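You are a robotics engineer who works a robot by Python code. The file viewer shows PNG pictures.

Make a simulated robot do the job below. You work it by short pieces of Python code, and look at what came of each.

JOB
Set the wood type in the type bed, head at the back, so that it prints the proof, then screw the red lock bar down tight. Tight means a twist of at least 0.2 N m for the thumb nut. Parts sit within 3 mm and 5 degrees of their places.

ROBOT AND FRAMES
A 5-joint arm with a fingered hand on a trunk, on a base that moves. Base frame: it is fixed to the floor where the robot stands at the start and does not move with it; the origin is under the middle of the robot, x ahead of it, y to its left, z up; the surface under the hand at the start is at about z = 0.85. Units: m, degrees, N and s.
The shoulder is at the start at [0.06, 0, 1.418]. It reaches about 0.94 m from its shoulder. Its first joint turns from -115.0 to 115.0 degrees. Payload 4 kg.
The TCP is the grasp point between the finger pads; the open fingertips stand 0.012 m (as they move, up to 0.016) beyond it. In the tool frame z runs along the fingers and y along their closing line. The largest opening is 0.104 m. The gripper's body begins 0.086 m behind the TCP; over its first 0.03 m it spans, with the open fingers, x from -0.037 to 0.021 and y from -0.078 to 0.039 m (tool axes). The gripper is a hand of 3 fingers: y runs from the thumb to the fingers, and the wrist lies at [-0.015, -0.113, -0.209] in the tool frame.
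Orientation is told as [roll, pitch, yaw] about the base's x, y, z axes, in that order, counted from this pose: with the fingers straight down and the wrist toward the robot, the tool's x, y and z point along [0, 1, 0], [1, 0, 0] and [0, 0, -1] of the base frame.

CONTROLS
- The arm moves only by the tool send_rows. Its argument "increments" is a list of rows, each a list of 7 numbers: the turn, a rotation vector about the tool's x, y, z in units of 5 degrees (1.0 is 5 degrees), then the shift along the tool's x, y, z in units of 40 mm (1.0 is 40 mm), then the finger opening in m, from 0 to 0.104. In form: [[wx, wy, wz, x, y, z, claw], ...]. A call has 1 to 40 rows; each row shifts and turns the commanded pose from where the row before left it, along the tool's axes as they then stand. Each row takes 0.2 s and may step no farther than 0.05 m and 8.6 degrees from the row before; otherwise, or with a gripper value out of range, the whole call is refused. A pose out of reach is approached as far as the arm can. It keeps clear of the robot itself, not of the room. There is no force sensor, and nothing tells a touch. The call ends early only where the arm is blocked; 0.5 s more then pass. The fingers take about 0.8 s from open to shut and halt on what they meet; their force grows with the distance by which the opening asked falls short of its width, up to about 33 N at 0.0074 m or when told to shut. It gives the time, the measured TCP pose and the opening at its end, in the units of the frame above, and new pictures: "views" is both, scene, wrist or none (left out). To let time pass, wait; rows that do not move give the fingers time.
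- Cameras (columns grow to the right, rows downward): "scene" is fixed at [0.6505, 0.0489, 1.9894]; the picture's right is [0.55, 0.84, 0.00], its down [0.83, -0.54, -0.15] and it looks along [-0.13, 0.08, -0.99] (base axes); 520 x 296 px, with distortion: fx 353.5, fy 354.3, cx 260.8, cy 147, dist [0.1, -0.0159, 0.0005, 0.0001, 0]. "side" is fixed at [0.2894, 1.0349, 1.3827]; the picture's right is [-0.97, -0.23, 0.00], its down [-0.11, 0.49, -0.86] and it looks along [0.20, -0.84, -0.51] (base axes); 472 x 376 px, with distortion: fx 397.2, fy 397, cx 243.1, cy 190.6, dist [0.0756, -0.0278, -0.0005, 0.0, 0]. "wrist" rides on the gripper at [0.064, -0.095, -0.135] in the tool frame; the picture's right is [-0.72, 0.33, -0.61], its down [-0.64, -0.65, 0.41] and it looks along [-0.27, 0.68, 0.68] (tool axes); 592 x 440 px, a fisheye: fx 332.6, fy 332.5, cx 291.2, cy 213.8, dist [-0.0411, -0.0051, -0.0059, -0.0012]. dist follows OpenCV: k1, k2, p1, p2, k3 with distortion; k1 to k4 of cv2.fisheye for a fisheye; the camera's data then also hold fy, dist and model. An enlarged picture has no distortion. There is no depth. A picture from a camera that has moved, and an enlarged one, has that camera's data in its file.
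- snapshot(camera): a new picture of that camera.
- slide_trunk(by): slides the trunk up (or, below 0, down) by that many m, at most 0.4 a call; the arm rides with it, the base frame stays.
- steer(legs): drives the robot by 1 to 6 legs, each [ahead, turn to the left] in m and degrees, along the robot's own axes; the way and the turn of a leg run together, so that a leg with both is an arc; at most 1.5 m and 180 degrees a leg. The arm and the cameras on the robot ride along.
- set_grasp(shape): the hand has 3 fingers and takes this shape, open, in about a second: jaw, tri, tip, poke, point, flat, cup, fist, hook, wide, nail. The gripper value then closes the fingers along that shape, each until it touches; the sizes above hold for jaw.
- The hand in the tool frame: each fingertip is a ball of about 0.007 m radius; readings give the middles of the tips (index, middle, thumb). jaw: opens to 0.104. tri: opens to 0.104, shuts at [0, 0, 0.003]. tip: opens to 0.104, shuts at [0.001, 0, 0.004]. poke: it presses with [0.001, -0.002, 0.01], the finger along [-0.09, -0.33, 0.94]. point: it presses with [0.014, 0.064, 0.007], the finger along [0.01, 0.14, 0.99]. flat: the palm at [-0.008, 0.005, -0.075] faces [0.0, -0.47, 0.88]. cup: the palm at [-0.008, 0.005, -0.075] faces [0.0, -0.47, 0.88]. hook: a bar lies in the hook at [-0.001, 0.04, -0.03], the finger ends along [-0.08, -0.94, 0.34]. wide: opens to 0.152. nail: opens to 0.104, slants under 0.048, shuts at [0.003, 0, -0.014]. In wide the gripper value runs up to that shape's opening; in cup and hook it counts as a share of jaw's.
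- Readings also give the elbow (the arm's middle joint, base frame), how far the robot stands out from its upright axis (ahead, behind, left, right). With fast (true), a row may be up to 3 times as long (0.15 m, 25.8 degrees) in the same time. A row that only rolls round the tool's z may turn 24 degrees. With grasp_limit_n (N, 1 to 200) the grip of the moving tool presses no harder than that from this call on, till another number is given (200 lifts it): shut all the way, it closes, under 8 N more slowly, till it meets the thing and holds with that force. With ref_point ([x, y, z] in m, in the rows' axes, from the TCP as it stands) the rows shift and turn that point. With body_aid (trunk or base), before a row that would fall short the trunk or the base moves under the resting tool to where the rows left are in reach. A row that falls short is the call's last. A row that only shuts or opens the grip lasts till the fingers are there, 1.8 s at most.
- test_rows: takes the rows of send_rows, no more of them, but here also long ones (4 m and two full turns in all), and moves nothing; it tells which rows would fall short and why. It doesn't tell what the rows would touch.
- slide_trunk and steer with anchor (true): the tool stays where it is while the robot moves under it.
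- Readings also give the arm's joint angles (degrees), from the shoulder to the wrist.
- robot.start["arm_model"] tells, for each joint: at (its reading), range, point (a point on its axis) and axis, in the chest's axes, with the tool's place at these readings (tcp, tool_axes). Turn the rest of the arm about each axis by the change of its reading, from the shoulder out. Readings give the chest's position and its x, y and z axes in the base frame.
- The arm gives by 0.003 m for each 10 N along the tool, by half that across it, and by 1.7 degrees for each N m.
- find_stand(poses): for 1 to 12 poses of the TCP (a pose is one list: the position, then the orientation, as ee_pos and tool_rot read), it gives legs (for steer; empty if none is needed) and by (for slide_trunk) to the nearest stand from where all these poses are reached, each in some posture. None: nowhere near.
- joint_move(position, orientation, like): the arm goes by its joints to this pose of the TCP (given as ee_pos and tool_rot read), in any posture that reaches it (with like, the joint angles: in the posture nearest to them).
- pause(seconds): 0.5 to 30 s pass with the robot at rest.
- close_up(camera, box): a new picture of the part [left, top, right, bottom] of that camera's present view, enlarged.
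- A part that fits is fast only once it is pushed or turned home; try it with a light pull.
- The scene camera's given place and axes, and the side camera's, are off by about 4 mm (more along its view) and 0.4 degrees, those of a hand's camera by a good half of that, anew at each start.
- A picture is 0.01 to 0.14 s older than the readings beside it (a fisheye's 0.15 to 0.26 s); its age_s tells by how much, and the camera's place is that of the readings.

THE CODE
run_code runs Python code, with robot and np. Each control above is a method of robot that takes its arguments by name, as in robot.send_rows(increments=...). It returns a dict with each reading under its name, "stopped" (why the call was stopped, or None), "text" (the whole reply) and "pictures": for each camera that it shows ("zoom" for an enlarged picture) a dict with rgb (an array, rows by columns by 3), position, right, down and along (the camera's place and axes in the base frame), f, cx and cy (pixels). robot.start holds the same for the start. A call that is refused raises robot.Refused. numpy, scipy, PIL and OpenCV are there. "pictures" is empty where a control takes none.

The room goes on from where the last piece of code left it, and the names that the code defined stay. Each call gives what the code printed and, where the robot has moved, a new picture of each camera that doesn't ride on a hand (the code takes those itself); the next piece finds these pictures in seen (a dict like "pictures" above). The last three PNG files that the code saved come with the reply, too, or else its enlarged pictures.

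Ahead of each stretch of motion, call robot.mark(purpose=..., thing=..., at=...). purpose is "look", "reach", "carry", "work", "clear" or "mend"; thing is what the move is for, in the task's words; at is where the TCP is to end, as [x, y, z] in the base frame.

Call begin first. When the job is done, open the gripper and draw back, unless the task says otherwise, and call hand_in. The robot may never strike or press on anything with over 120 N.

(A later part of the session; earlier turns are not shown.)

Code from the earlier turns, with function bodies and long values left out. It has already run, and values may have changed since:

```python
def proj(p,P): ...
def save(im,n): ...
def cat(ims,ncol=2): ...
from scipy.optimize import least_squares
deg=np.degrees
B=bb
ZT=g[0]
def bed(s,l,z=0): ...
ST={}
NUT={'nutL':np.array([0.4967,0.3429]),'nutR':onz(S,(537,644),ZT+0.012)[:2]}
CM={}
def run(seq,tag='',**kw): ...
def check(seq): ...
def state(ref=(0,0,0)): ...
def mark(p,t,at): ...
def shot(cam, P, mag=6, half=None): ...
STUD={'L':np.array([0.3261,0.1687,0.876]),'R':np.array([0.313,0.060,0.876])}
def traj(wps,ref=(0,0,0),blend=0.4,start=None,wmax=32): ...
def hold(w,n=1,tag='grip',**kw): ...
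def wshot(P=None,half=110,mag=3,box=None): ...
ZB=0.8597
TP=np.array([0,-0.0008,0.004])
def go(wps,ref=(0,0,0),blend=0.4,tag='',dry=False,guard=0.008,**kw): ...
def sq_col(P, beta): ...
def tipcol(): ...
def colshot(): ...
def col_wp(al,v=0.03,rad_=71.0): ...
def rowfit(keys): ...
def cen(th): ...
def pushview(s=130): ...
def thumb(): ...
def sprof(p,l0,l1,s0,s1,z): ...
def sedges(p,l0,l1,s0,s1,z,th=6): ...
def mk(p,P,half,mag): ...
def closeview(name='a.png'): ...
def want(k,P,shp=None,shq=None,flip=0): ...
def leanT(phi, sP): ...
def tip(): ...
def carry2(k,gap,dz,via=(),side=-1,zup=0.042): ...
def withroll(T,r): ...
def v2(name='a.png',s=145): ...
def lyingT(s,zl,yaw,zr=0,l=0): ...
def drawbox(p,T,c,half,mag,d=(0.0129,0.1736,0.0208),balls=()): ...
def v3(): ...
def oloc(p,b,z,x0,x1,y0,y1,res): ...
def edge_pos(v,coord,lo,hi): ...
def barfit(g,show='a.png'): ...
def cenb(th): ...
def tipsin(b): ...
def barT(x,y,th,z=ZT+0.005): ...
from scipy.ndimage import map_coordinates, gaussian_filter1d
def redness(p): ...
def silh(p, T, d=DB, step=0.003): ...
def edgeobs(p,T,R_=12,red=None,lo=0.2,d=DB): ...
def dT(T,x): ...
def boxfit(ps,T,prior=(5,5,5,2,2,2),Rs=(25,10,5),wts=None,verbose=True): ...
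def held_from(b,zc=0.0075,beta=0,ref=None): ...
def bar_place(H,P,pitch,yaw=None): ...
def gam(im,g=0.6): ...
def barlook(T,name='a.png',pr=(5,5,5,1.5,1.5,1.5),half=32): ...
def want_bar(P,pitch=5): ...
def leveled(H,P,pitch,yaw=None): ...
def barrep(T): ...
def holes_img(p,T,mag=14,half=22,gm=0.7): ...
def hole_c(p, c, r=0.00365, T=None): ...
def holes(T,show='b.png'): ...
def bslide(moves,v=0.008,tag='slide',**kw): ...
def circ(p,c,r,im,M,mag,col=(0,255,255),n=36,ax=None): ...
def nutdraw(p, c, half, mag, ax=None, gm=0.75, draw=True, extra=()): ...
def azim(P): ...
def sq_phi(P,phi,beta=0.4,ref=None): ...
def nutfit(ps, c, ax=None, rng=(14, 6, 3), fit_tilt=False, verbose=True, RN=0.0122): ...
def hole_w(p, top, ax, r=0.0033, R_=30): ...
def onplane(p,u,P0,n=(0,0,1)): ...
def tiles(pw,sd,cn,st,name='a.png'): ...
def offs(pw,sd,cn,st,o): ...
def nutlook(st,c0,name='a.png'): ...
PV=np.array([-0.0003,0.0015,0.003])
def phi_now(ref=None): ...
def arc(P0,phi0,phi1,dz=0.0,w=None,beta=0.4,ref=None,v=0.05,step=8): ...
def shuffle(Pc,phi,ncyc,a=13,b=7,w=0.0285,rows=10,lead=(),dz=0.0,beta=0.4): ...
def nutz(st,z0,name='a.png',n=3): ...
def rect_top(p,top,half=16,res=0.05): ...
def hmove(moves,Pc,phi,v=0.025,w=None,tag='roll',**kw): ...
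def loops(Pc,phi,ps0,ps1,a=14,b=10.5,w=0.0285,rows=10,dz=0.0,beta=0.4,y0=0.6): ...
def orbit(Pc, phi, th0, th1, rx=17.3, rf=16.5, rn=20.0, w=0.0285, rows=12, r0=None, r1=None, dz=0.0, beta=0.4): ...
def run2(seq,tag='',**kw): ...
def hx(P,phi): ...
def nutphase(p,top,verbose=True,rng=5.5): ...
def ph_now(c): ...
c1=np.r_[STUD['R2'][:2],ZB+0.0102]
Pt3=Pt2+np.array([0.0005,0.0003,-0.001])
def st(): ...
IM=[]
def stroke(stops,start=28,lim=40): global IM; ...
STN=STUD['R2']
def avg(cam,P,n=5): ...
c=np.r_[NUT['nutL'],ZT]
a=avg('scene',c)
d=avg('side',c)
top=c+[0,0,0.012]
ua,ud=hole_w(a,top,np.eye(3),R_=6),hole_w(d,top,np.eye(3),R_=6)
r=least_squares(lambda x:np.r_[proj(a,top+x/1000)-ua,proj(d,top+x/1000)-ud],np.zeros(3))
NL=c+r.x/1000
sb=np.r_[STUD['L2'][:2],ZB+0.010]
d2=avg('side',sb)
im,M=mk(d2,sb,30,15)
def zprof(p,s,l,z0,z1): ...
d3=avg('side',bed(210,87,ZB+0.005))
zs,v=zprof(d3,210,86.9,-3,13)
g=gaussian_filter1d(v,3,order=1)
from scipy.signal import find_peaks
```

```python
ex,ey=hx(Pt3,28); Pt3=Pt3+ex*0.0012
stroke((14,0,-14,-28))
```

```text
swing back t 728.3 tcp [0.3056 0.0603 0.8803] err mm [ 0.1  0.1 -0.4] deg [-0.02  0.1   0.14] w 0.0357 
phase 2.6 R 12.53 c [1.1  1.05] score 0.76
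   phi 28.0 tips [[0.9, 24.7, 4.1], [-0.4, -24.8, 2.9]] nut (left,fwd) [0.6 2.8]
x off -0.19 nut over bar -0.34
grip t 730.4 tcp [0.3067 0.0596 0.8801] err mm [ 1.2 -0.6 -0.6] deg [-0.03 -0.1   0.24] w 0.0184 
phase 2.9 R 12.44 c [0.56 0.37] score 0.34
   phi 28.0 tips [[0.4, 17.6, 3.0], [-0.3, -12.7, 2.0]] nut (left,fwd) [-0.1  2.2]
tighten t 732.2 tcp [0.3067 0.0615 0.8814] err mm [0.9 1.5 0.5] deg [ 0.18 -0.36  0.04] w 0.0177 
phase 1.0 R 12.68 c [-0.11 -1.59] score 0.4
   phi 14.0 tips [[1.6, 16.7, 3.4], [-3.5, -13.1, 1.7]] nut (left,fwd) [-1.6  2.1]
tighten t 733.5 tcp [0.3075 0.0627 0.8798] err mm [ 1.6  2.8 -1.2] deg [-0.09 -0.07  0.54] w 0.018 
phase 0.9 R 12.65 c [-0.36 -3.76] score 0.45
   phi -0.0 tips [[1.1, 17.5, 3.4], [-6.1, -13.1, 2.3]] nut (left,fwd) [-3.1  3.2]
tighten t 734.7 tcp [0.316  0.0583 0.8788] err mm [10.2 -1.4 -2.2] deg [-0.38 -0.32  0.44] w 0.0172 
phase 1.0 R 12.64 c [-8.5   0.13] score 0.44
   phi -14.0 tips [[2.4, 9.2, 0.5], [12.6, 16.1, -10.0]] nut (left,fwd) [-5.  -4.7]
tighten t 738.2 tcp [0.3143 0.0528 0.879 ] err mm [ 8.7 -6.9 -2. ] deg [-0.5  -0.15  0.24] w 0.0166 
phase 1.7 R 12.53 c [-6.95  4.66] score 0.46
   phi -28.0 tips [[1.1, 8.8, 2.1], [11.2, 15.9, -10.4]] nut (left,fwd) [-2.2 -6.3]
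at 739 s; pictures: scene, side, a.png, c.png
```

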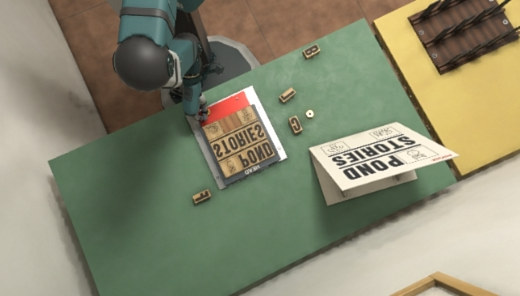

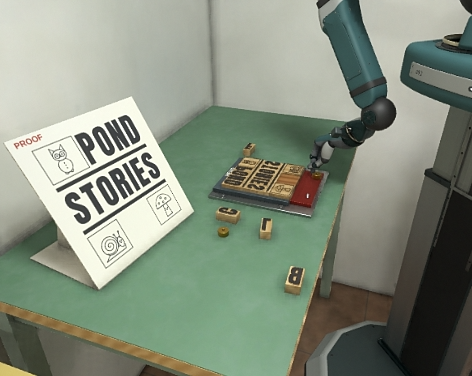

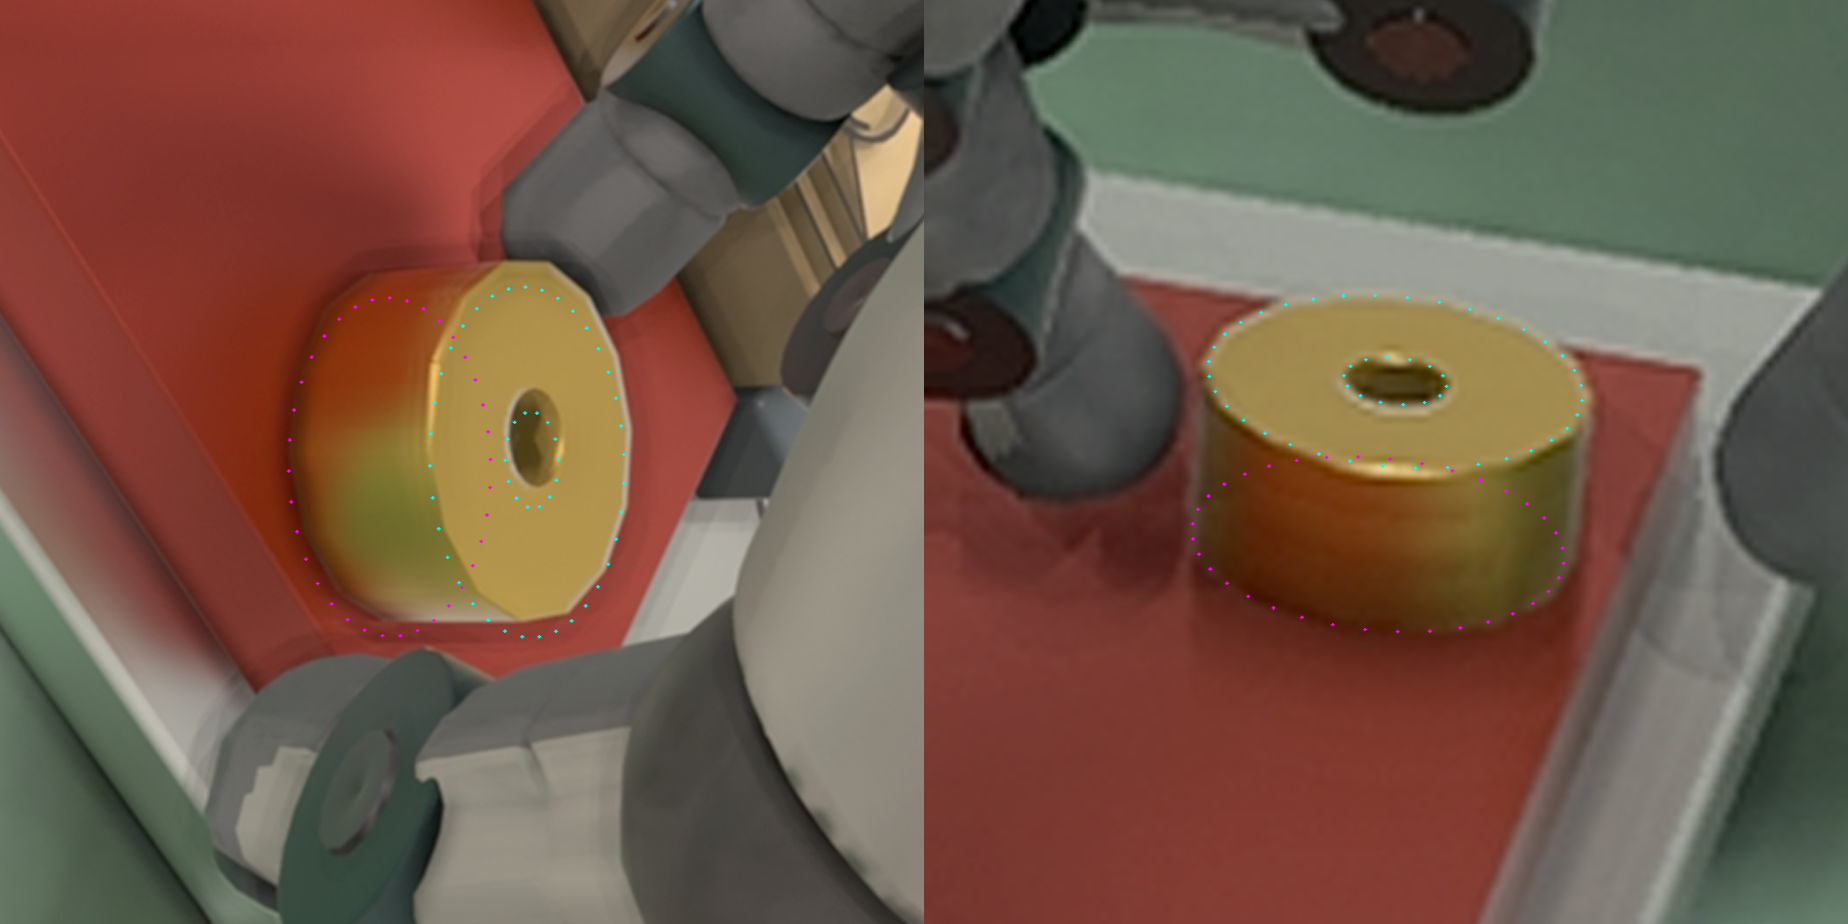

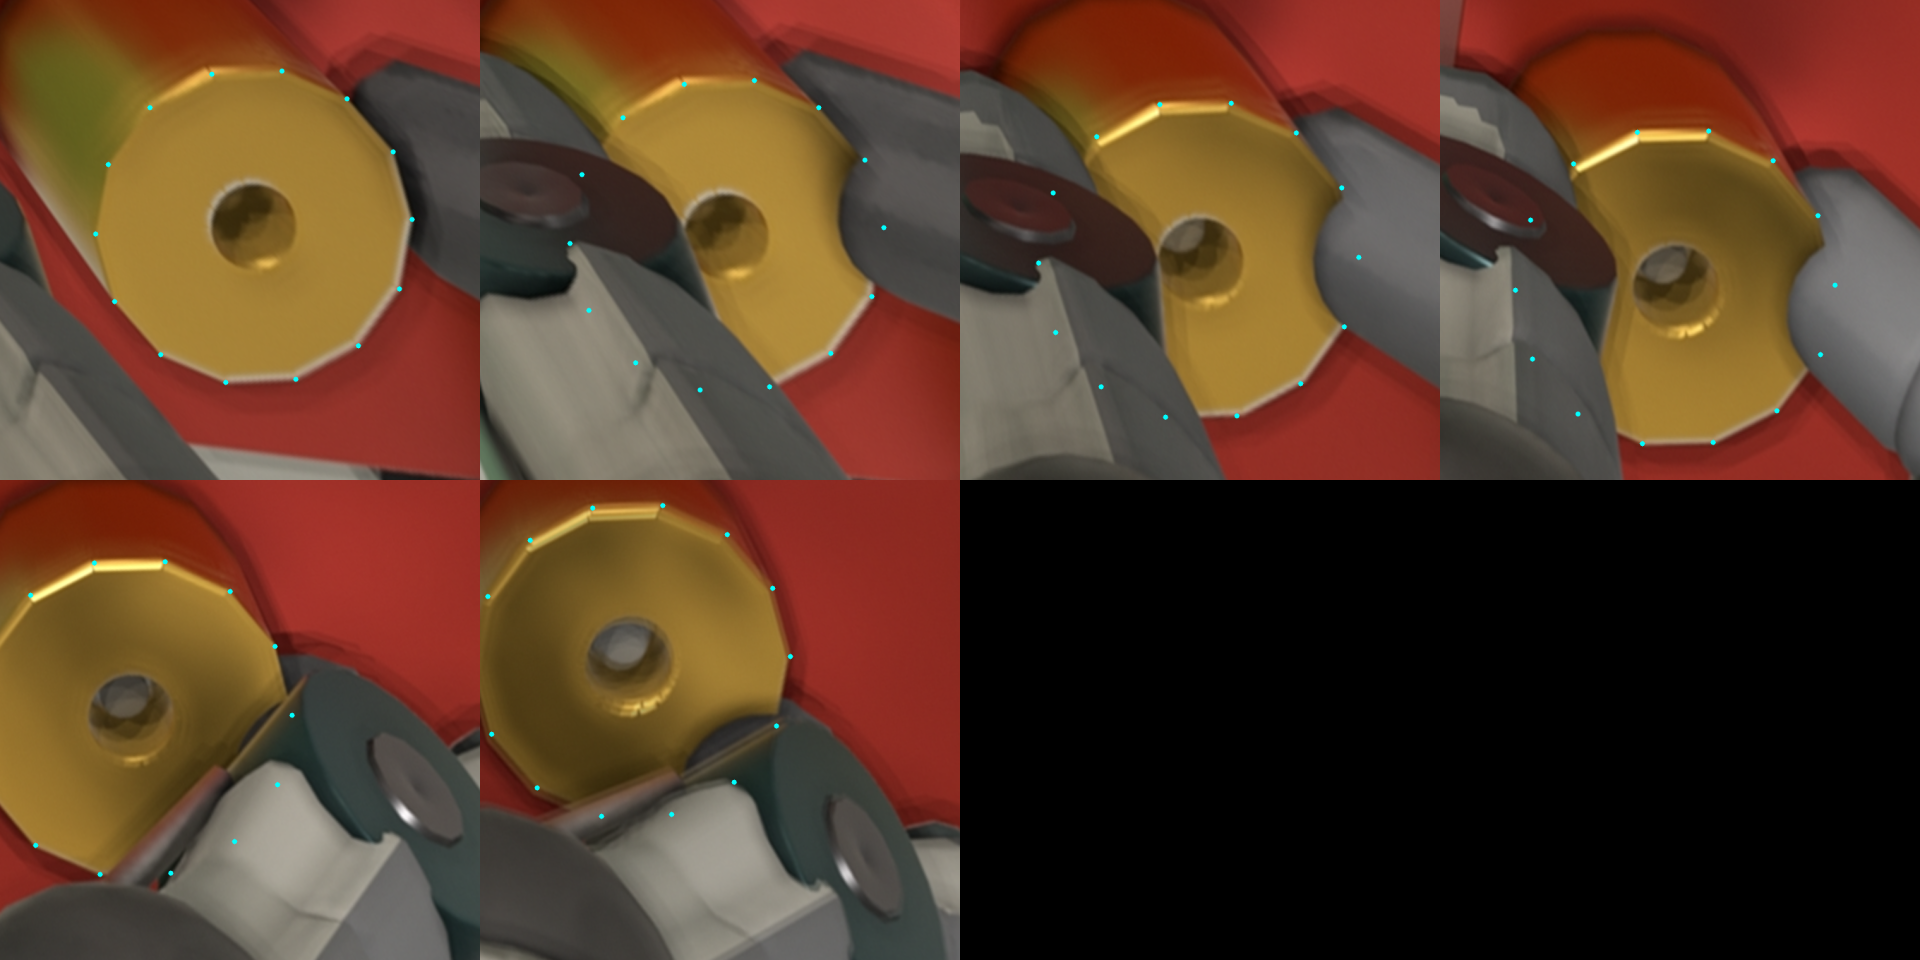

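```python
P0=state(PV)[:3]; ex,ey=hx(P0,-28); mark('mend','thumb nut',P0+ey*0.013+[0,0,0.018])
go([(P0+ey*0.013+[0,0,0.004],None,None,0.03),(P0+ey*0.013+[0,0,0.019],None,None,0.04)],ref=PV,blend=0.3,tag='unload',grasp_limit_n=12); print(ST['tips'].tolist())
hold(0.044,2); print(ST['tips'].tolist())
r_=ph_now(c1); c1_,pw,sd=nutz(STN,c1[2]-0.0004,n=3)
```

```text
unload t 742.1 tcp [0.3129 0.05   0.8982] err mm [ 0.3  1.2 -1.8] deg [-0.16  0.07  0.26] w 0.0 
[[0.0007, 0.0054, 0.0046], [-0.009, -0.0026, -0.0541], [0.0006, -0.0034, 0.0016]]
grip t 743.5 tcp [0.3129 0.0499 0.8982] err mm [ 0.3  1.1 -1.8] deg [-0.16  0.07  0.26] w 0.0425 
[[-0.0001, 0.0291, 0.004], [-0.0089, -0.0036, -0.048], [-0.0001, -0.0302, 0.0031]]
phase 2.1 R 12.63 c [ 0.89 -2.38] score 0.52
x off -0.07 nut over bar -0.5
at 744 s; pictures: scene, side, a.png
```

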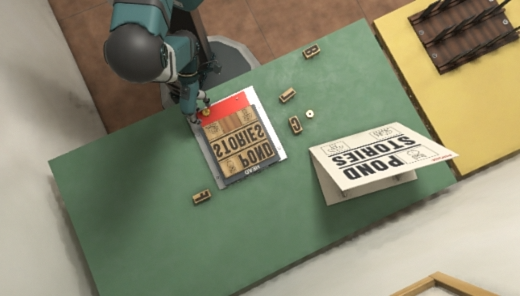

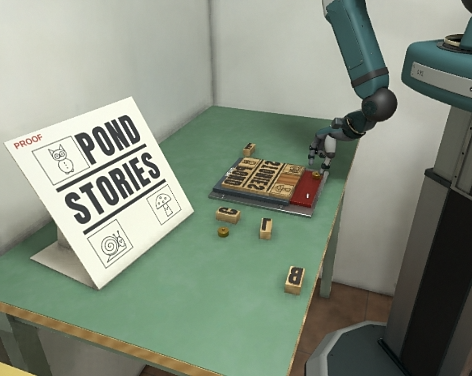

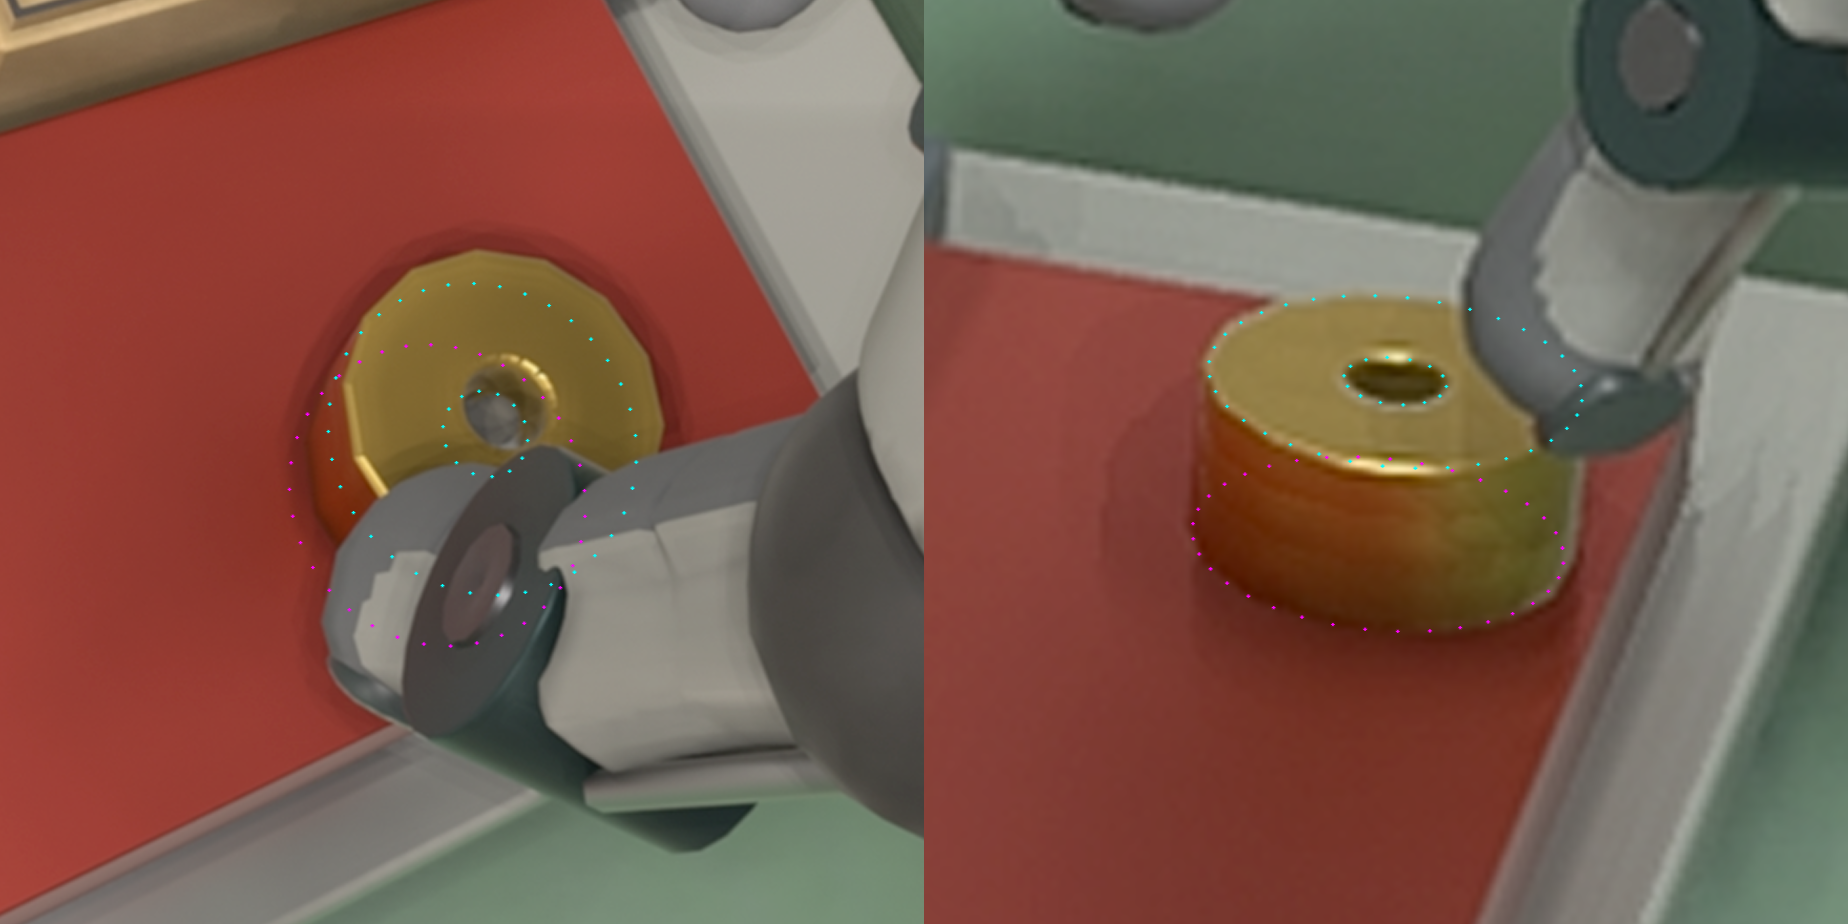

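```python
c1=np.r_[STN[:2],ZB+0.0096]
def gauge(Pc_,phi,base=None):
    r=ph_now2(c1); ex,ey=hx(Pc_,phi); d=r[1]-c1; dev=-np.array([d@ex,d@ey])*1000      # hand minus command
    t=ST['tips'][0]; ix=CM['p']+CM['R']@t; rel=np.array([(ix-c1)@ex,(ix-c1)@ey])*1000+dev
    IM.append(r[2]); s=f'   give (left,fwd) {dev.round(1)} index from axis {rel.round(1)} finger y {t[1]*1000:.1f}'
    if base is not None:
        F=(dev-base)/0.15; a=np.arctan2(-rel[0],rel[1]); s+=f' F {F.round(0)} alpha {deg(a):.0f} torque {0.0123*(F[0]*np.cos(a)+F[1]*np.sin(a)):.2f}'
    print(s); return dev
def ph_now2(c):
    g=c+(ST['p']-CM['p']-np.array([0.0008,0,-0.0005]))*[-1,-1,0]; pw=wshot(g+[0,0,0.008],half=56,mag=5); return nutphase(pw,g+[0,0,0.012],rng=4)
Pd=Pt3-hx(Pt3,28)[0]*0.0006; P0=state(PV)[:3]; mark('work','thumb nut',Pd)
go([(Pd+[0,0,0.016],sq_phi(Pd+[0,0,0.016],-10,0.4,PV),0.036,0.05),(Pd+[0,0,0.008],sq_phi(Pd,0,0.4,PV),0.036,0.04),(Pd,sq_phi(Pd,0,0.4,PV),0.036,0.03)],ref=PV,tag='down',grasp_limit_n=60)
IM=[]; base=gauge(Pd,0)
hmove([(1.5,-20)],Pd,0,tag='press'); gauge(Pd,0,base)
for x in(-3,-7):
    hmove([(x,-20.5)],Pd,0,v=0.015,tag='drag'); gauge(Pd,0,base)
save(cat(IM,4),'c.png')
```

```text
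down t 745.6 tcp [0.3064 0.0591 0.8801] err mm [ 0.6 -0.2 -0.9] deg [-0.04  0.02  0.15] w 0.0345 
phase 2.0 R 12.63 c [ 1.1  -1.44] score 0.76
   give (left,fwd) [ 0.5 -1.8] index from axis [-0.4 19.3] finger y 24.0
press t 747.3 tcp [0.2948 0.0675 0.8794] err mm [ 5.6 -2.9 -1.6] deg [-0.17 -0.25  0.05] w 0.0463 
phase 2.3 R 12.58 c [ 0.22 -0.44] score 0.55
   give (left,fwd) [0.1 5.2] index from axis [ 0.  16.8] finger y 34.5 F [-2. 47.] alpha -0 torque -0.03
drag t 749.2 tcp [0.2962 0.0624 0.8802] err mm [ 9.7 -4.4 -0.8] deg [-0.43 -0.91  0.15] w 0.0375 
phase 2.3 R 12.59 c [ 0.75 -0.67] score 0.65
   give (left,fwd) [0.8 8.9] index from axis [-3.9 13.2] finger y 27.7 F [ 2. 71.] alpha 16 torque 0.27
drag t 750.1 tcp [0.2945 0.0584 0.8808] err mm [ 9.9 -4.9 -0.2] deg [-0.39 -0.7   0.15] w 0.0378 
phase 2.6 R 12.62 c [-0.03 -1.41] score 0.64
   give (left,fwd) [1.4 9.7] index from axis [-7.2 12.3] finger y 26.0 F [ 7. 77.] alpha 30 torque 0.55
at 750 s; pictures: scene, side, c.png
```

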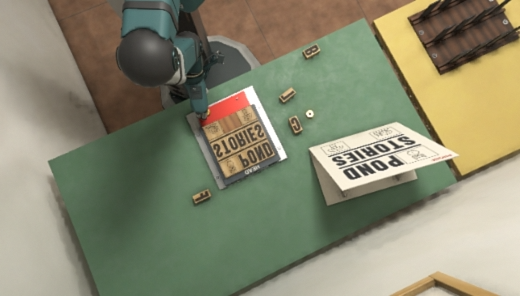

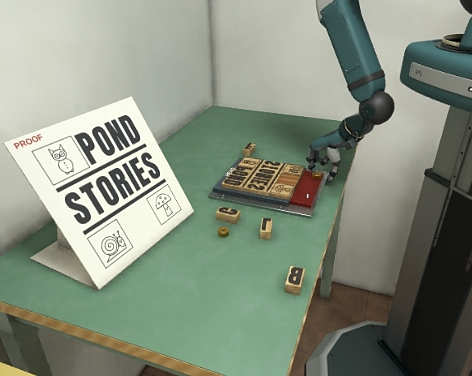

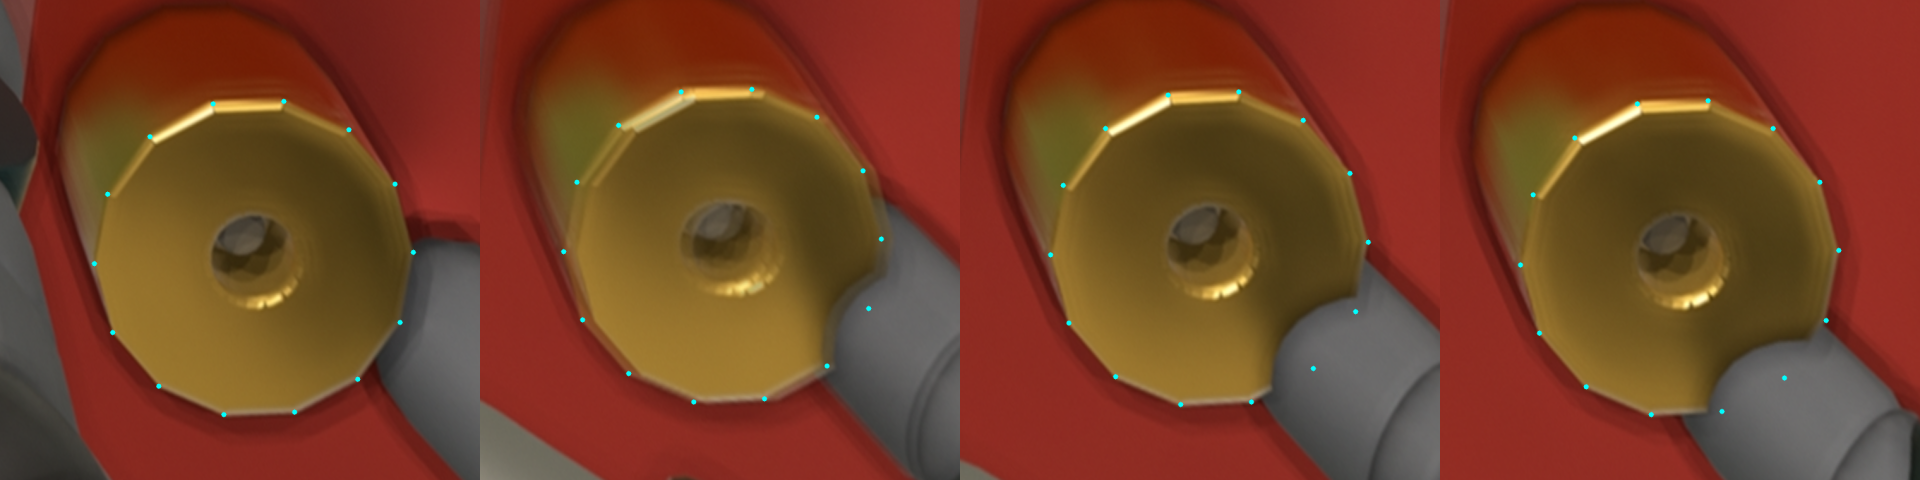

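```python
mark('clear','thumb nut',Pd+[0,0,0.025])
ex,ey=hx(Pd,0); Pr=Pd+ex*(-0.011)+ey*0.0
NUT['nutL']=NL[:2].copy(); Pn=np.r_[NUT['nutL'],ZT+0.0098]; sqn=sq_phi(Pn,12); zc=ZB+0.046
w1=[(Pr,sq_phi(Pr,0,0.4,PV),0.040,0.03),(np.r_[Pr[:2],zc-0.004],None,0.040,0.05)]
go(w1,ref=PV,blend=0.3,tag='ease off'); print(ST['tips'][[0,2]].tolist()); r_=ph_now(c1)
s0=state(TP)
wps=[(np.r_[s0[:2]+(Pn[:2]-s0[:2])*0.1,zc],s0[3:5]+(sqn-s0[3:5])*0.2,0.036,0.1),(np.r_[Pn[:2],zc-0.008],sqn,0.036,0.18),(Pn+[0,0,0.012],sqn,0.036,0.07),(Pn,sqn,0.036,0.03)]
seq=go(wps,ref=TP,blend=0.5,dry=True)
for p_,R_,w_ in seq: print([np.r_[q[:2]*1000,(q[2]-ZT)*1000].round().tolist() for q in(p_+R_@[0,w_/2+0.007,0.004],p_+R_@[0,-w_/2-0.008,0.003])])
print({k:np.round(B[k][:3],3).tolist() for k in 'CLB'})
```

```text
ease off t 752.2 tcp [0.3003 0.0514 0.9035] err mm [-0.2  1.7 -1.2] deg [ 0.05 -0.03 -0.04] w 0.0395 
[[0.0005, 0.0258, 0.0037], [0.0007, -0.0272, 0.0027]]
phase 2.3 R 12.69 c [ 1.08 -2.05] score 0.8
clear card/wall/camera [0.085 0.368 0.111] rows 19
[ 18.  62. 113. -66. -16.] [ 68.  69. 143. -39.  -3.]
[[324.0, 40.0, 50.0], [280.0, 66.0, 51.0]]
[[331.0, 51.0, 51.0], [286.0, 75.0, 52.0]]
[[344.0, 70.0, 53.0], [297.0, 90.0, 54.0]]
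[[359.0, 94.0, 53.0], [310.0, 109.0, 54.0]]
[[375.0, 121.0, 53.0], [325.0, 131.0, 54.0]]
[[392.0, 148.0, 52.0], [341.0, 152.0, 53.0]]
[[408.0, 175.0, 51.0], [357.0, 174.0, 52.0]]
[[425.0, 202.0, 50.0], [374.0, 196.0, 52.0]]
[[440.0, 228.0, 50.0], [390.0, 219.0, 51.0]]
[[456.0, 254.0, 49.0], [407.0, 241.0, 50.0]]
[[472.0, 280.0, 48.0], [424.0, 264.0, 49.0]]
[[488.0, 306.0, 47.0], [441.0, 287.0, 49.0]]
[[503.0, 331.0, 46.0], [457.0, 309.0, 48.0]]
[[513.0, 348.0, 41.0], [468.0, 324.0, 42.0]]
[[517.0, 356.0, 32.0], [473.0, 331.0, 33.0]]
[[518.0, 356.0, 21.0], [473.0, 331.0, 23.0]]
[[518.0, 356.0, 14.0], [473.0, 331.0, 16.0]]
[[518.0, 356.0, 11.0], [473.0, 331.0, 12.0]]
[[518.0, 356.0, 10.0], [473.0, 331.0, 11.0]]
{'C': [0.5, 0.282, -9.717], 'L': [0.402, 0.315, -84.558], 'B': [0.32, 0.467, 85.841]}
at 752 s; pictures: scene, side, 2402_zoom.png, 2403_zoom.png
```

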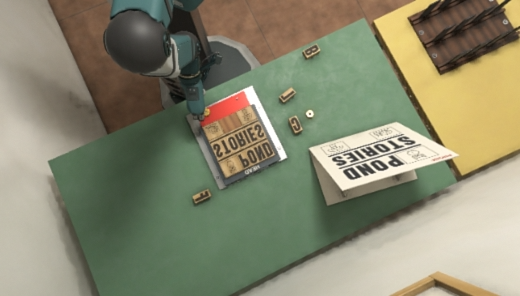

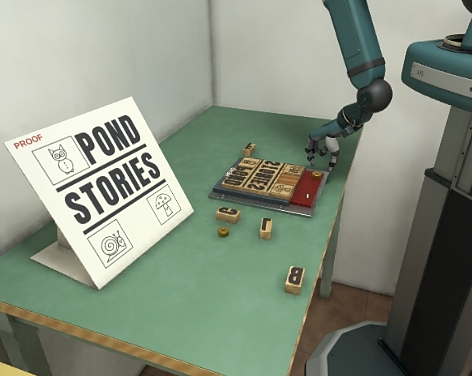

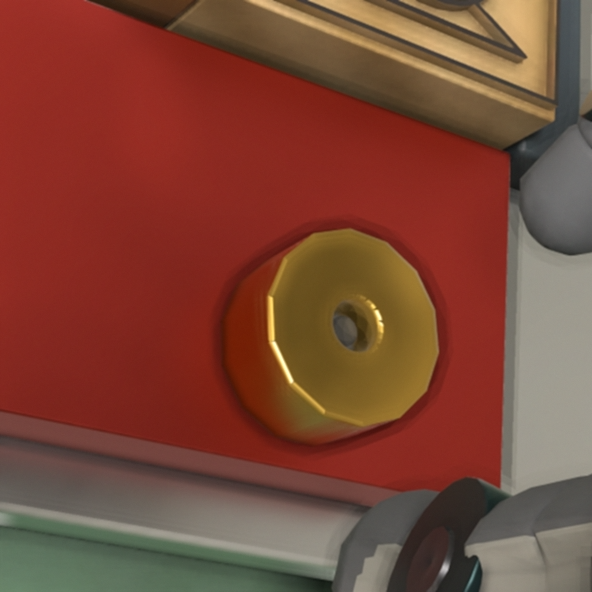

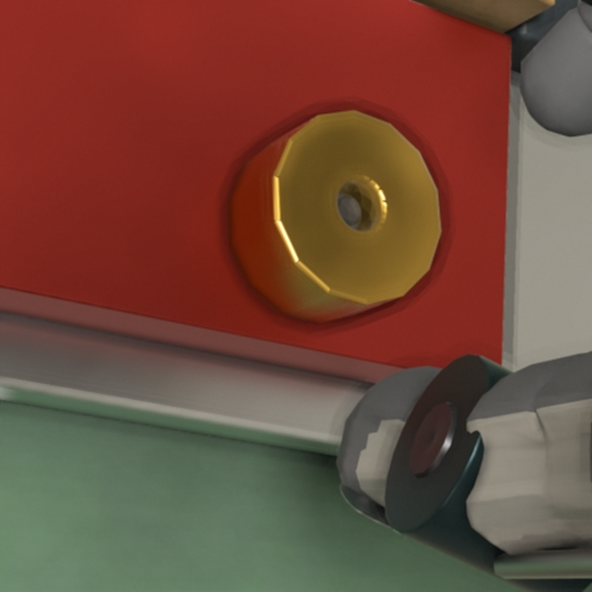

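```python
mark('reach','thumb nut',Pn)
go(wps,ref=TP,blend=0.5,tag='to nut',grasp_limit_n=6); print(ST['tips'][[0,2]].tolist())
c=np.r_[NUT['nutL'],ZT]; r_=ph_now(c); ex,ey=hx(Pn,12); d=r_[1]-state(PV)[:3]; print('nut top from pivot (left,fwd,up)',np.round([d@ex*1000,d@ey*1000,d[2]*1000],1))
pw=wshot(c+[0,0,0.006],half=75,mag=4); sd=shot('side',c)
save(cat([nutdraw(pw,c,220,2.1),nutdraw(sd,c,110,4.2)],2),'a.png')
```

```text
to nut t 756.1 tcp [0.4961 0.3455 0.8633] err mm [ 0.6  1.3 -2. ] deg [ 0.11  0.29 -0.08] w 0.0371 
[[-0.0001, 0.0247, 0.0039], [0.0002, -0.0261, 0.0031]]
phase 24.9 R 12.58 c [-0.79 -0.72] score 0.69
nut top from pivot (left,fwd,up) [-0.1 -3.3  1.2]
at 756 s; pictures: scene, side, a.png
```

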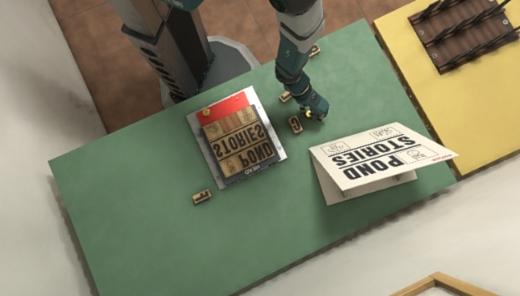

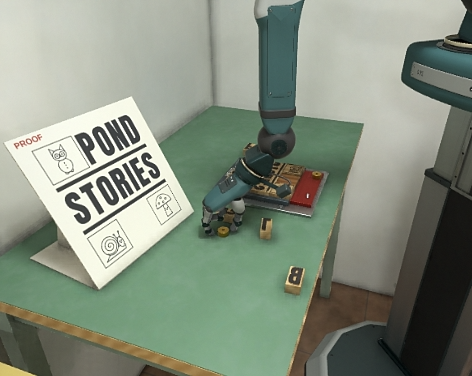

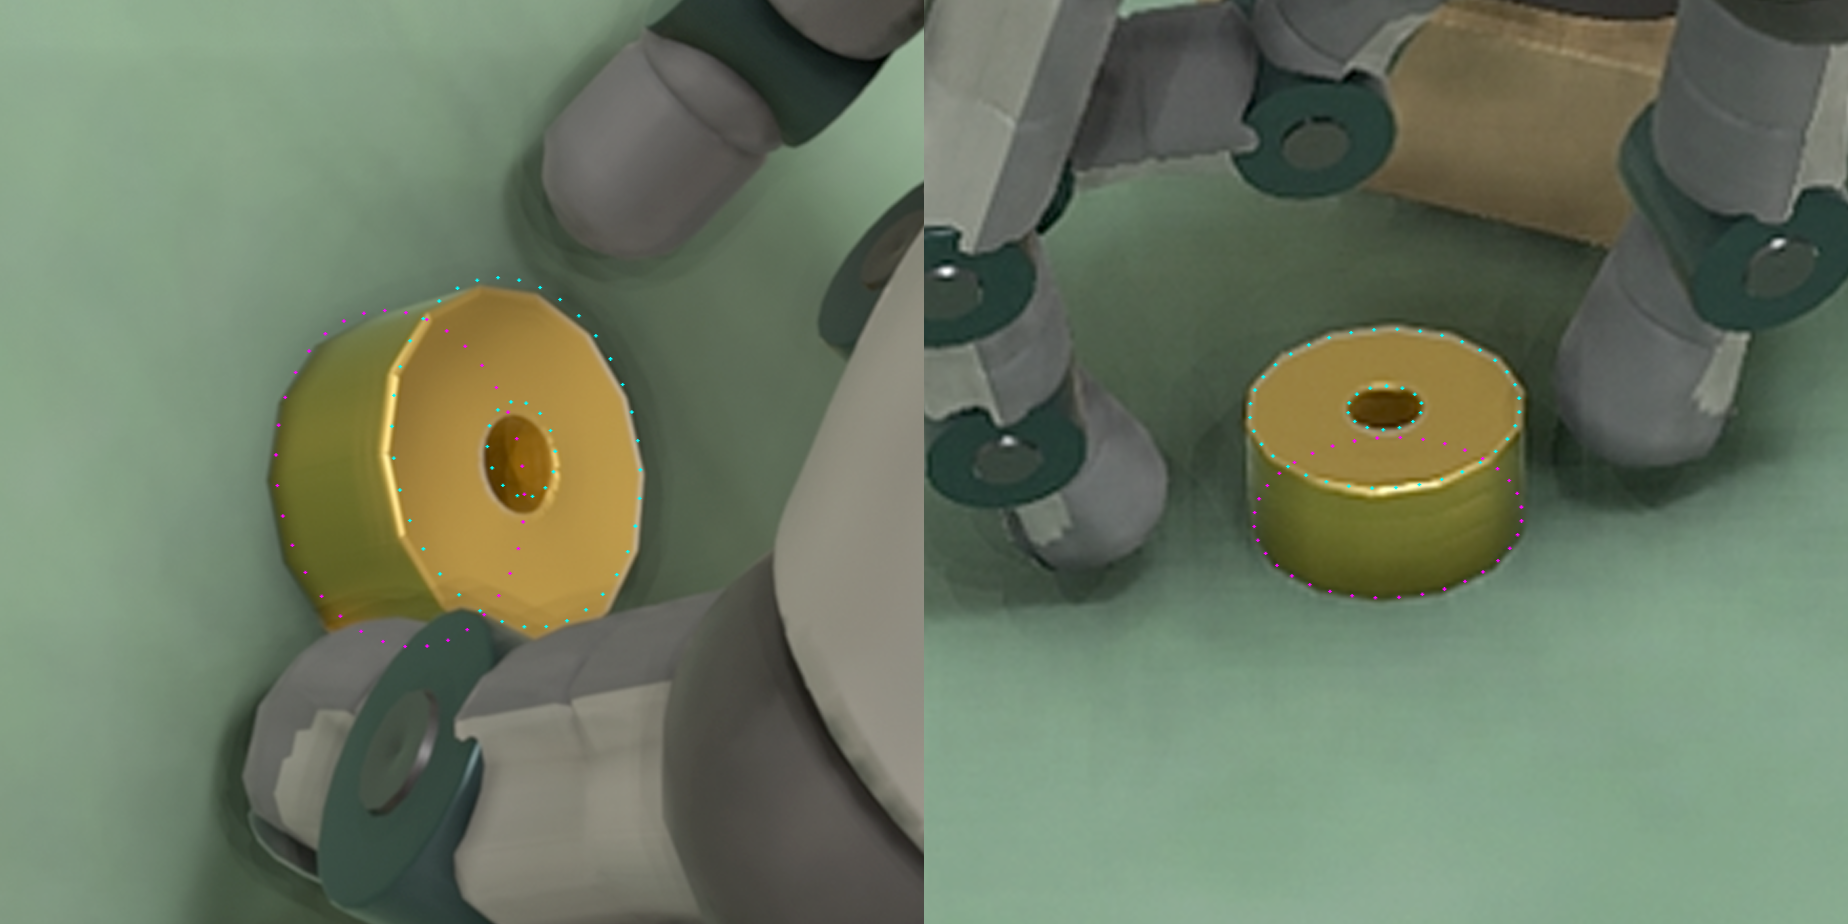

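```python
hold(0.0,2,grasp_limit_n=6); print(ST['tips'][[0,2]].tolist())
pw=wshot(c+[0,0,0.006],half=75,mag=4)
top=onplane(pw,hole_w(pw,c+[0,0,0.012],np.eye(3),R_=36),np.r_[c[:2],ZT+0.012+0.0008]); cn=top-[0,0,0.012]
refN=CM['R'].T@(cn-CM['p']); print((refN-TP)*1000); save(nutdraw(pw,cn,220,2.1),'b.png')
assert 0.017<ST['w']<0.026 and np.linalg.norm(refN-TP-[0.0008,0.003,0.009])<0.005
STN=STUD['L2']; s0=state(refN); Pa=STN+[0,0,0.018]; zc=ZT+0.048
wps=[(np.r_[s0[:2],ZT+0.030],None,None,0.05),(np.r_[s0[:2]+(Pa[:2]-s0[:2])*0.12,zc],None,None,0.09),(np.r_[s0[:2]+(Pa[:2]-s0[:2])*0.9,zc],None,None,0.15),(Pa,None,None,0.07)]
seq=go(wps,ref=refN,blend=0.5,dry=True); print([np.r_[(p_+R_@refN)[:2]*1000,((p_+R_@refN)[2]-ZT)*1000].round().tolist() for p_,R_,_ in seq])
mark('carry','thumb nut',STN+[0,0,0.01])
go(wps,ref=refN,blend=0.5,tag='carry nut'); print(ST['tips'][[0,2]].tolist())
cn=state(refN)[:3]; pw=wshot(cn,half=75,mag=4); sd=shot('side',cn)
ex_=[(STN,0.0022)]
save(cat([nutdraw(pw,cn,220,2.1,extra=ex_),nutdraw(sd,cn,110,4.2,extra=ex_)],2),'c.png'); tiles(pw,sd,cn,STN)
print(hole_w(pw,cn+[0,0,0.012],np.eye(3),R_=14)-proj(pw,cn+[0,0,0.012]),hole_w(sd,cn+[0,0,0.012],np.eye(3),R_=7)-proj(sd,cn+[0,0,0.012]))
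```

```text
grip t 757.8 tcp [0.496  0.3456 0.8633] err mm [ 0.5  1.4 -2. ] deg [ 0.11  0.29 -0.08] w 0.0208 
[[-0.0001, 0.0169, 0.0037], [-0.0001, -0.0167, 0.0031]]
[0.91980607 2.4365032  8.95459135]
clear card/wall/camera [0.09  0.368 0.113] rows 16
[ 18.  61. 113. -72. -16.] [ 43.  69. 145. -39. -16.]
[[497.0, 344.0, 3.0], [497.0, 344.0, 8.0], [497.0, 344.0, 17.0], [495.0, 342.0, 27.0], [489.0, 336.0, 36.0], [477.0, 323.0, 44.0], [461.0, 307.0, 47.0], [441.0, 287.0, 48.0], [420.0, 266.0, 48.0], [400.0, 245.0, 48.0], [379.0, 224.0, 48.0], [359.0, 204.0, 48.0], [342.0, 187.0, 47.0], [331.0, 175.0, 46.0], [325.0, 170.0, 45.0], [323.0, 168.0, 45.0]]
carry nut t 761.1 tcp [0.3298 0.1784 0.9111] err mm [8.4 9.7 1.9] deg [0.33 0.13 2.09] w 0.0209 
[[-0.0001, 0.0169, 0.0037], [-0.0001, -0.0167, 0.0031]]
[ 0.8 -0.4] [ 7.5 -6.6]
at 761 s; pictures: scene, side, b.png, c.png, a.png
```

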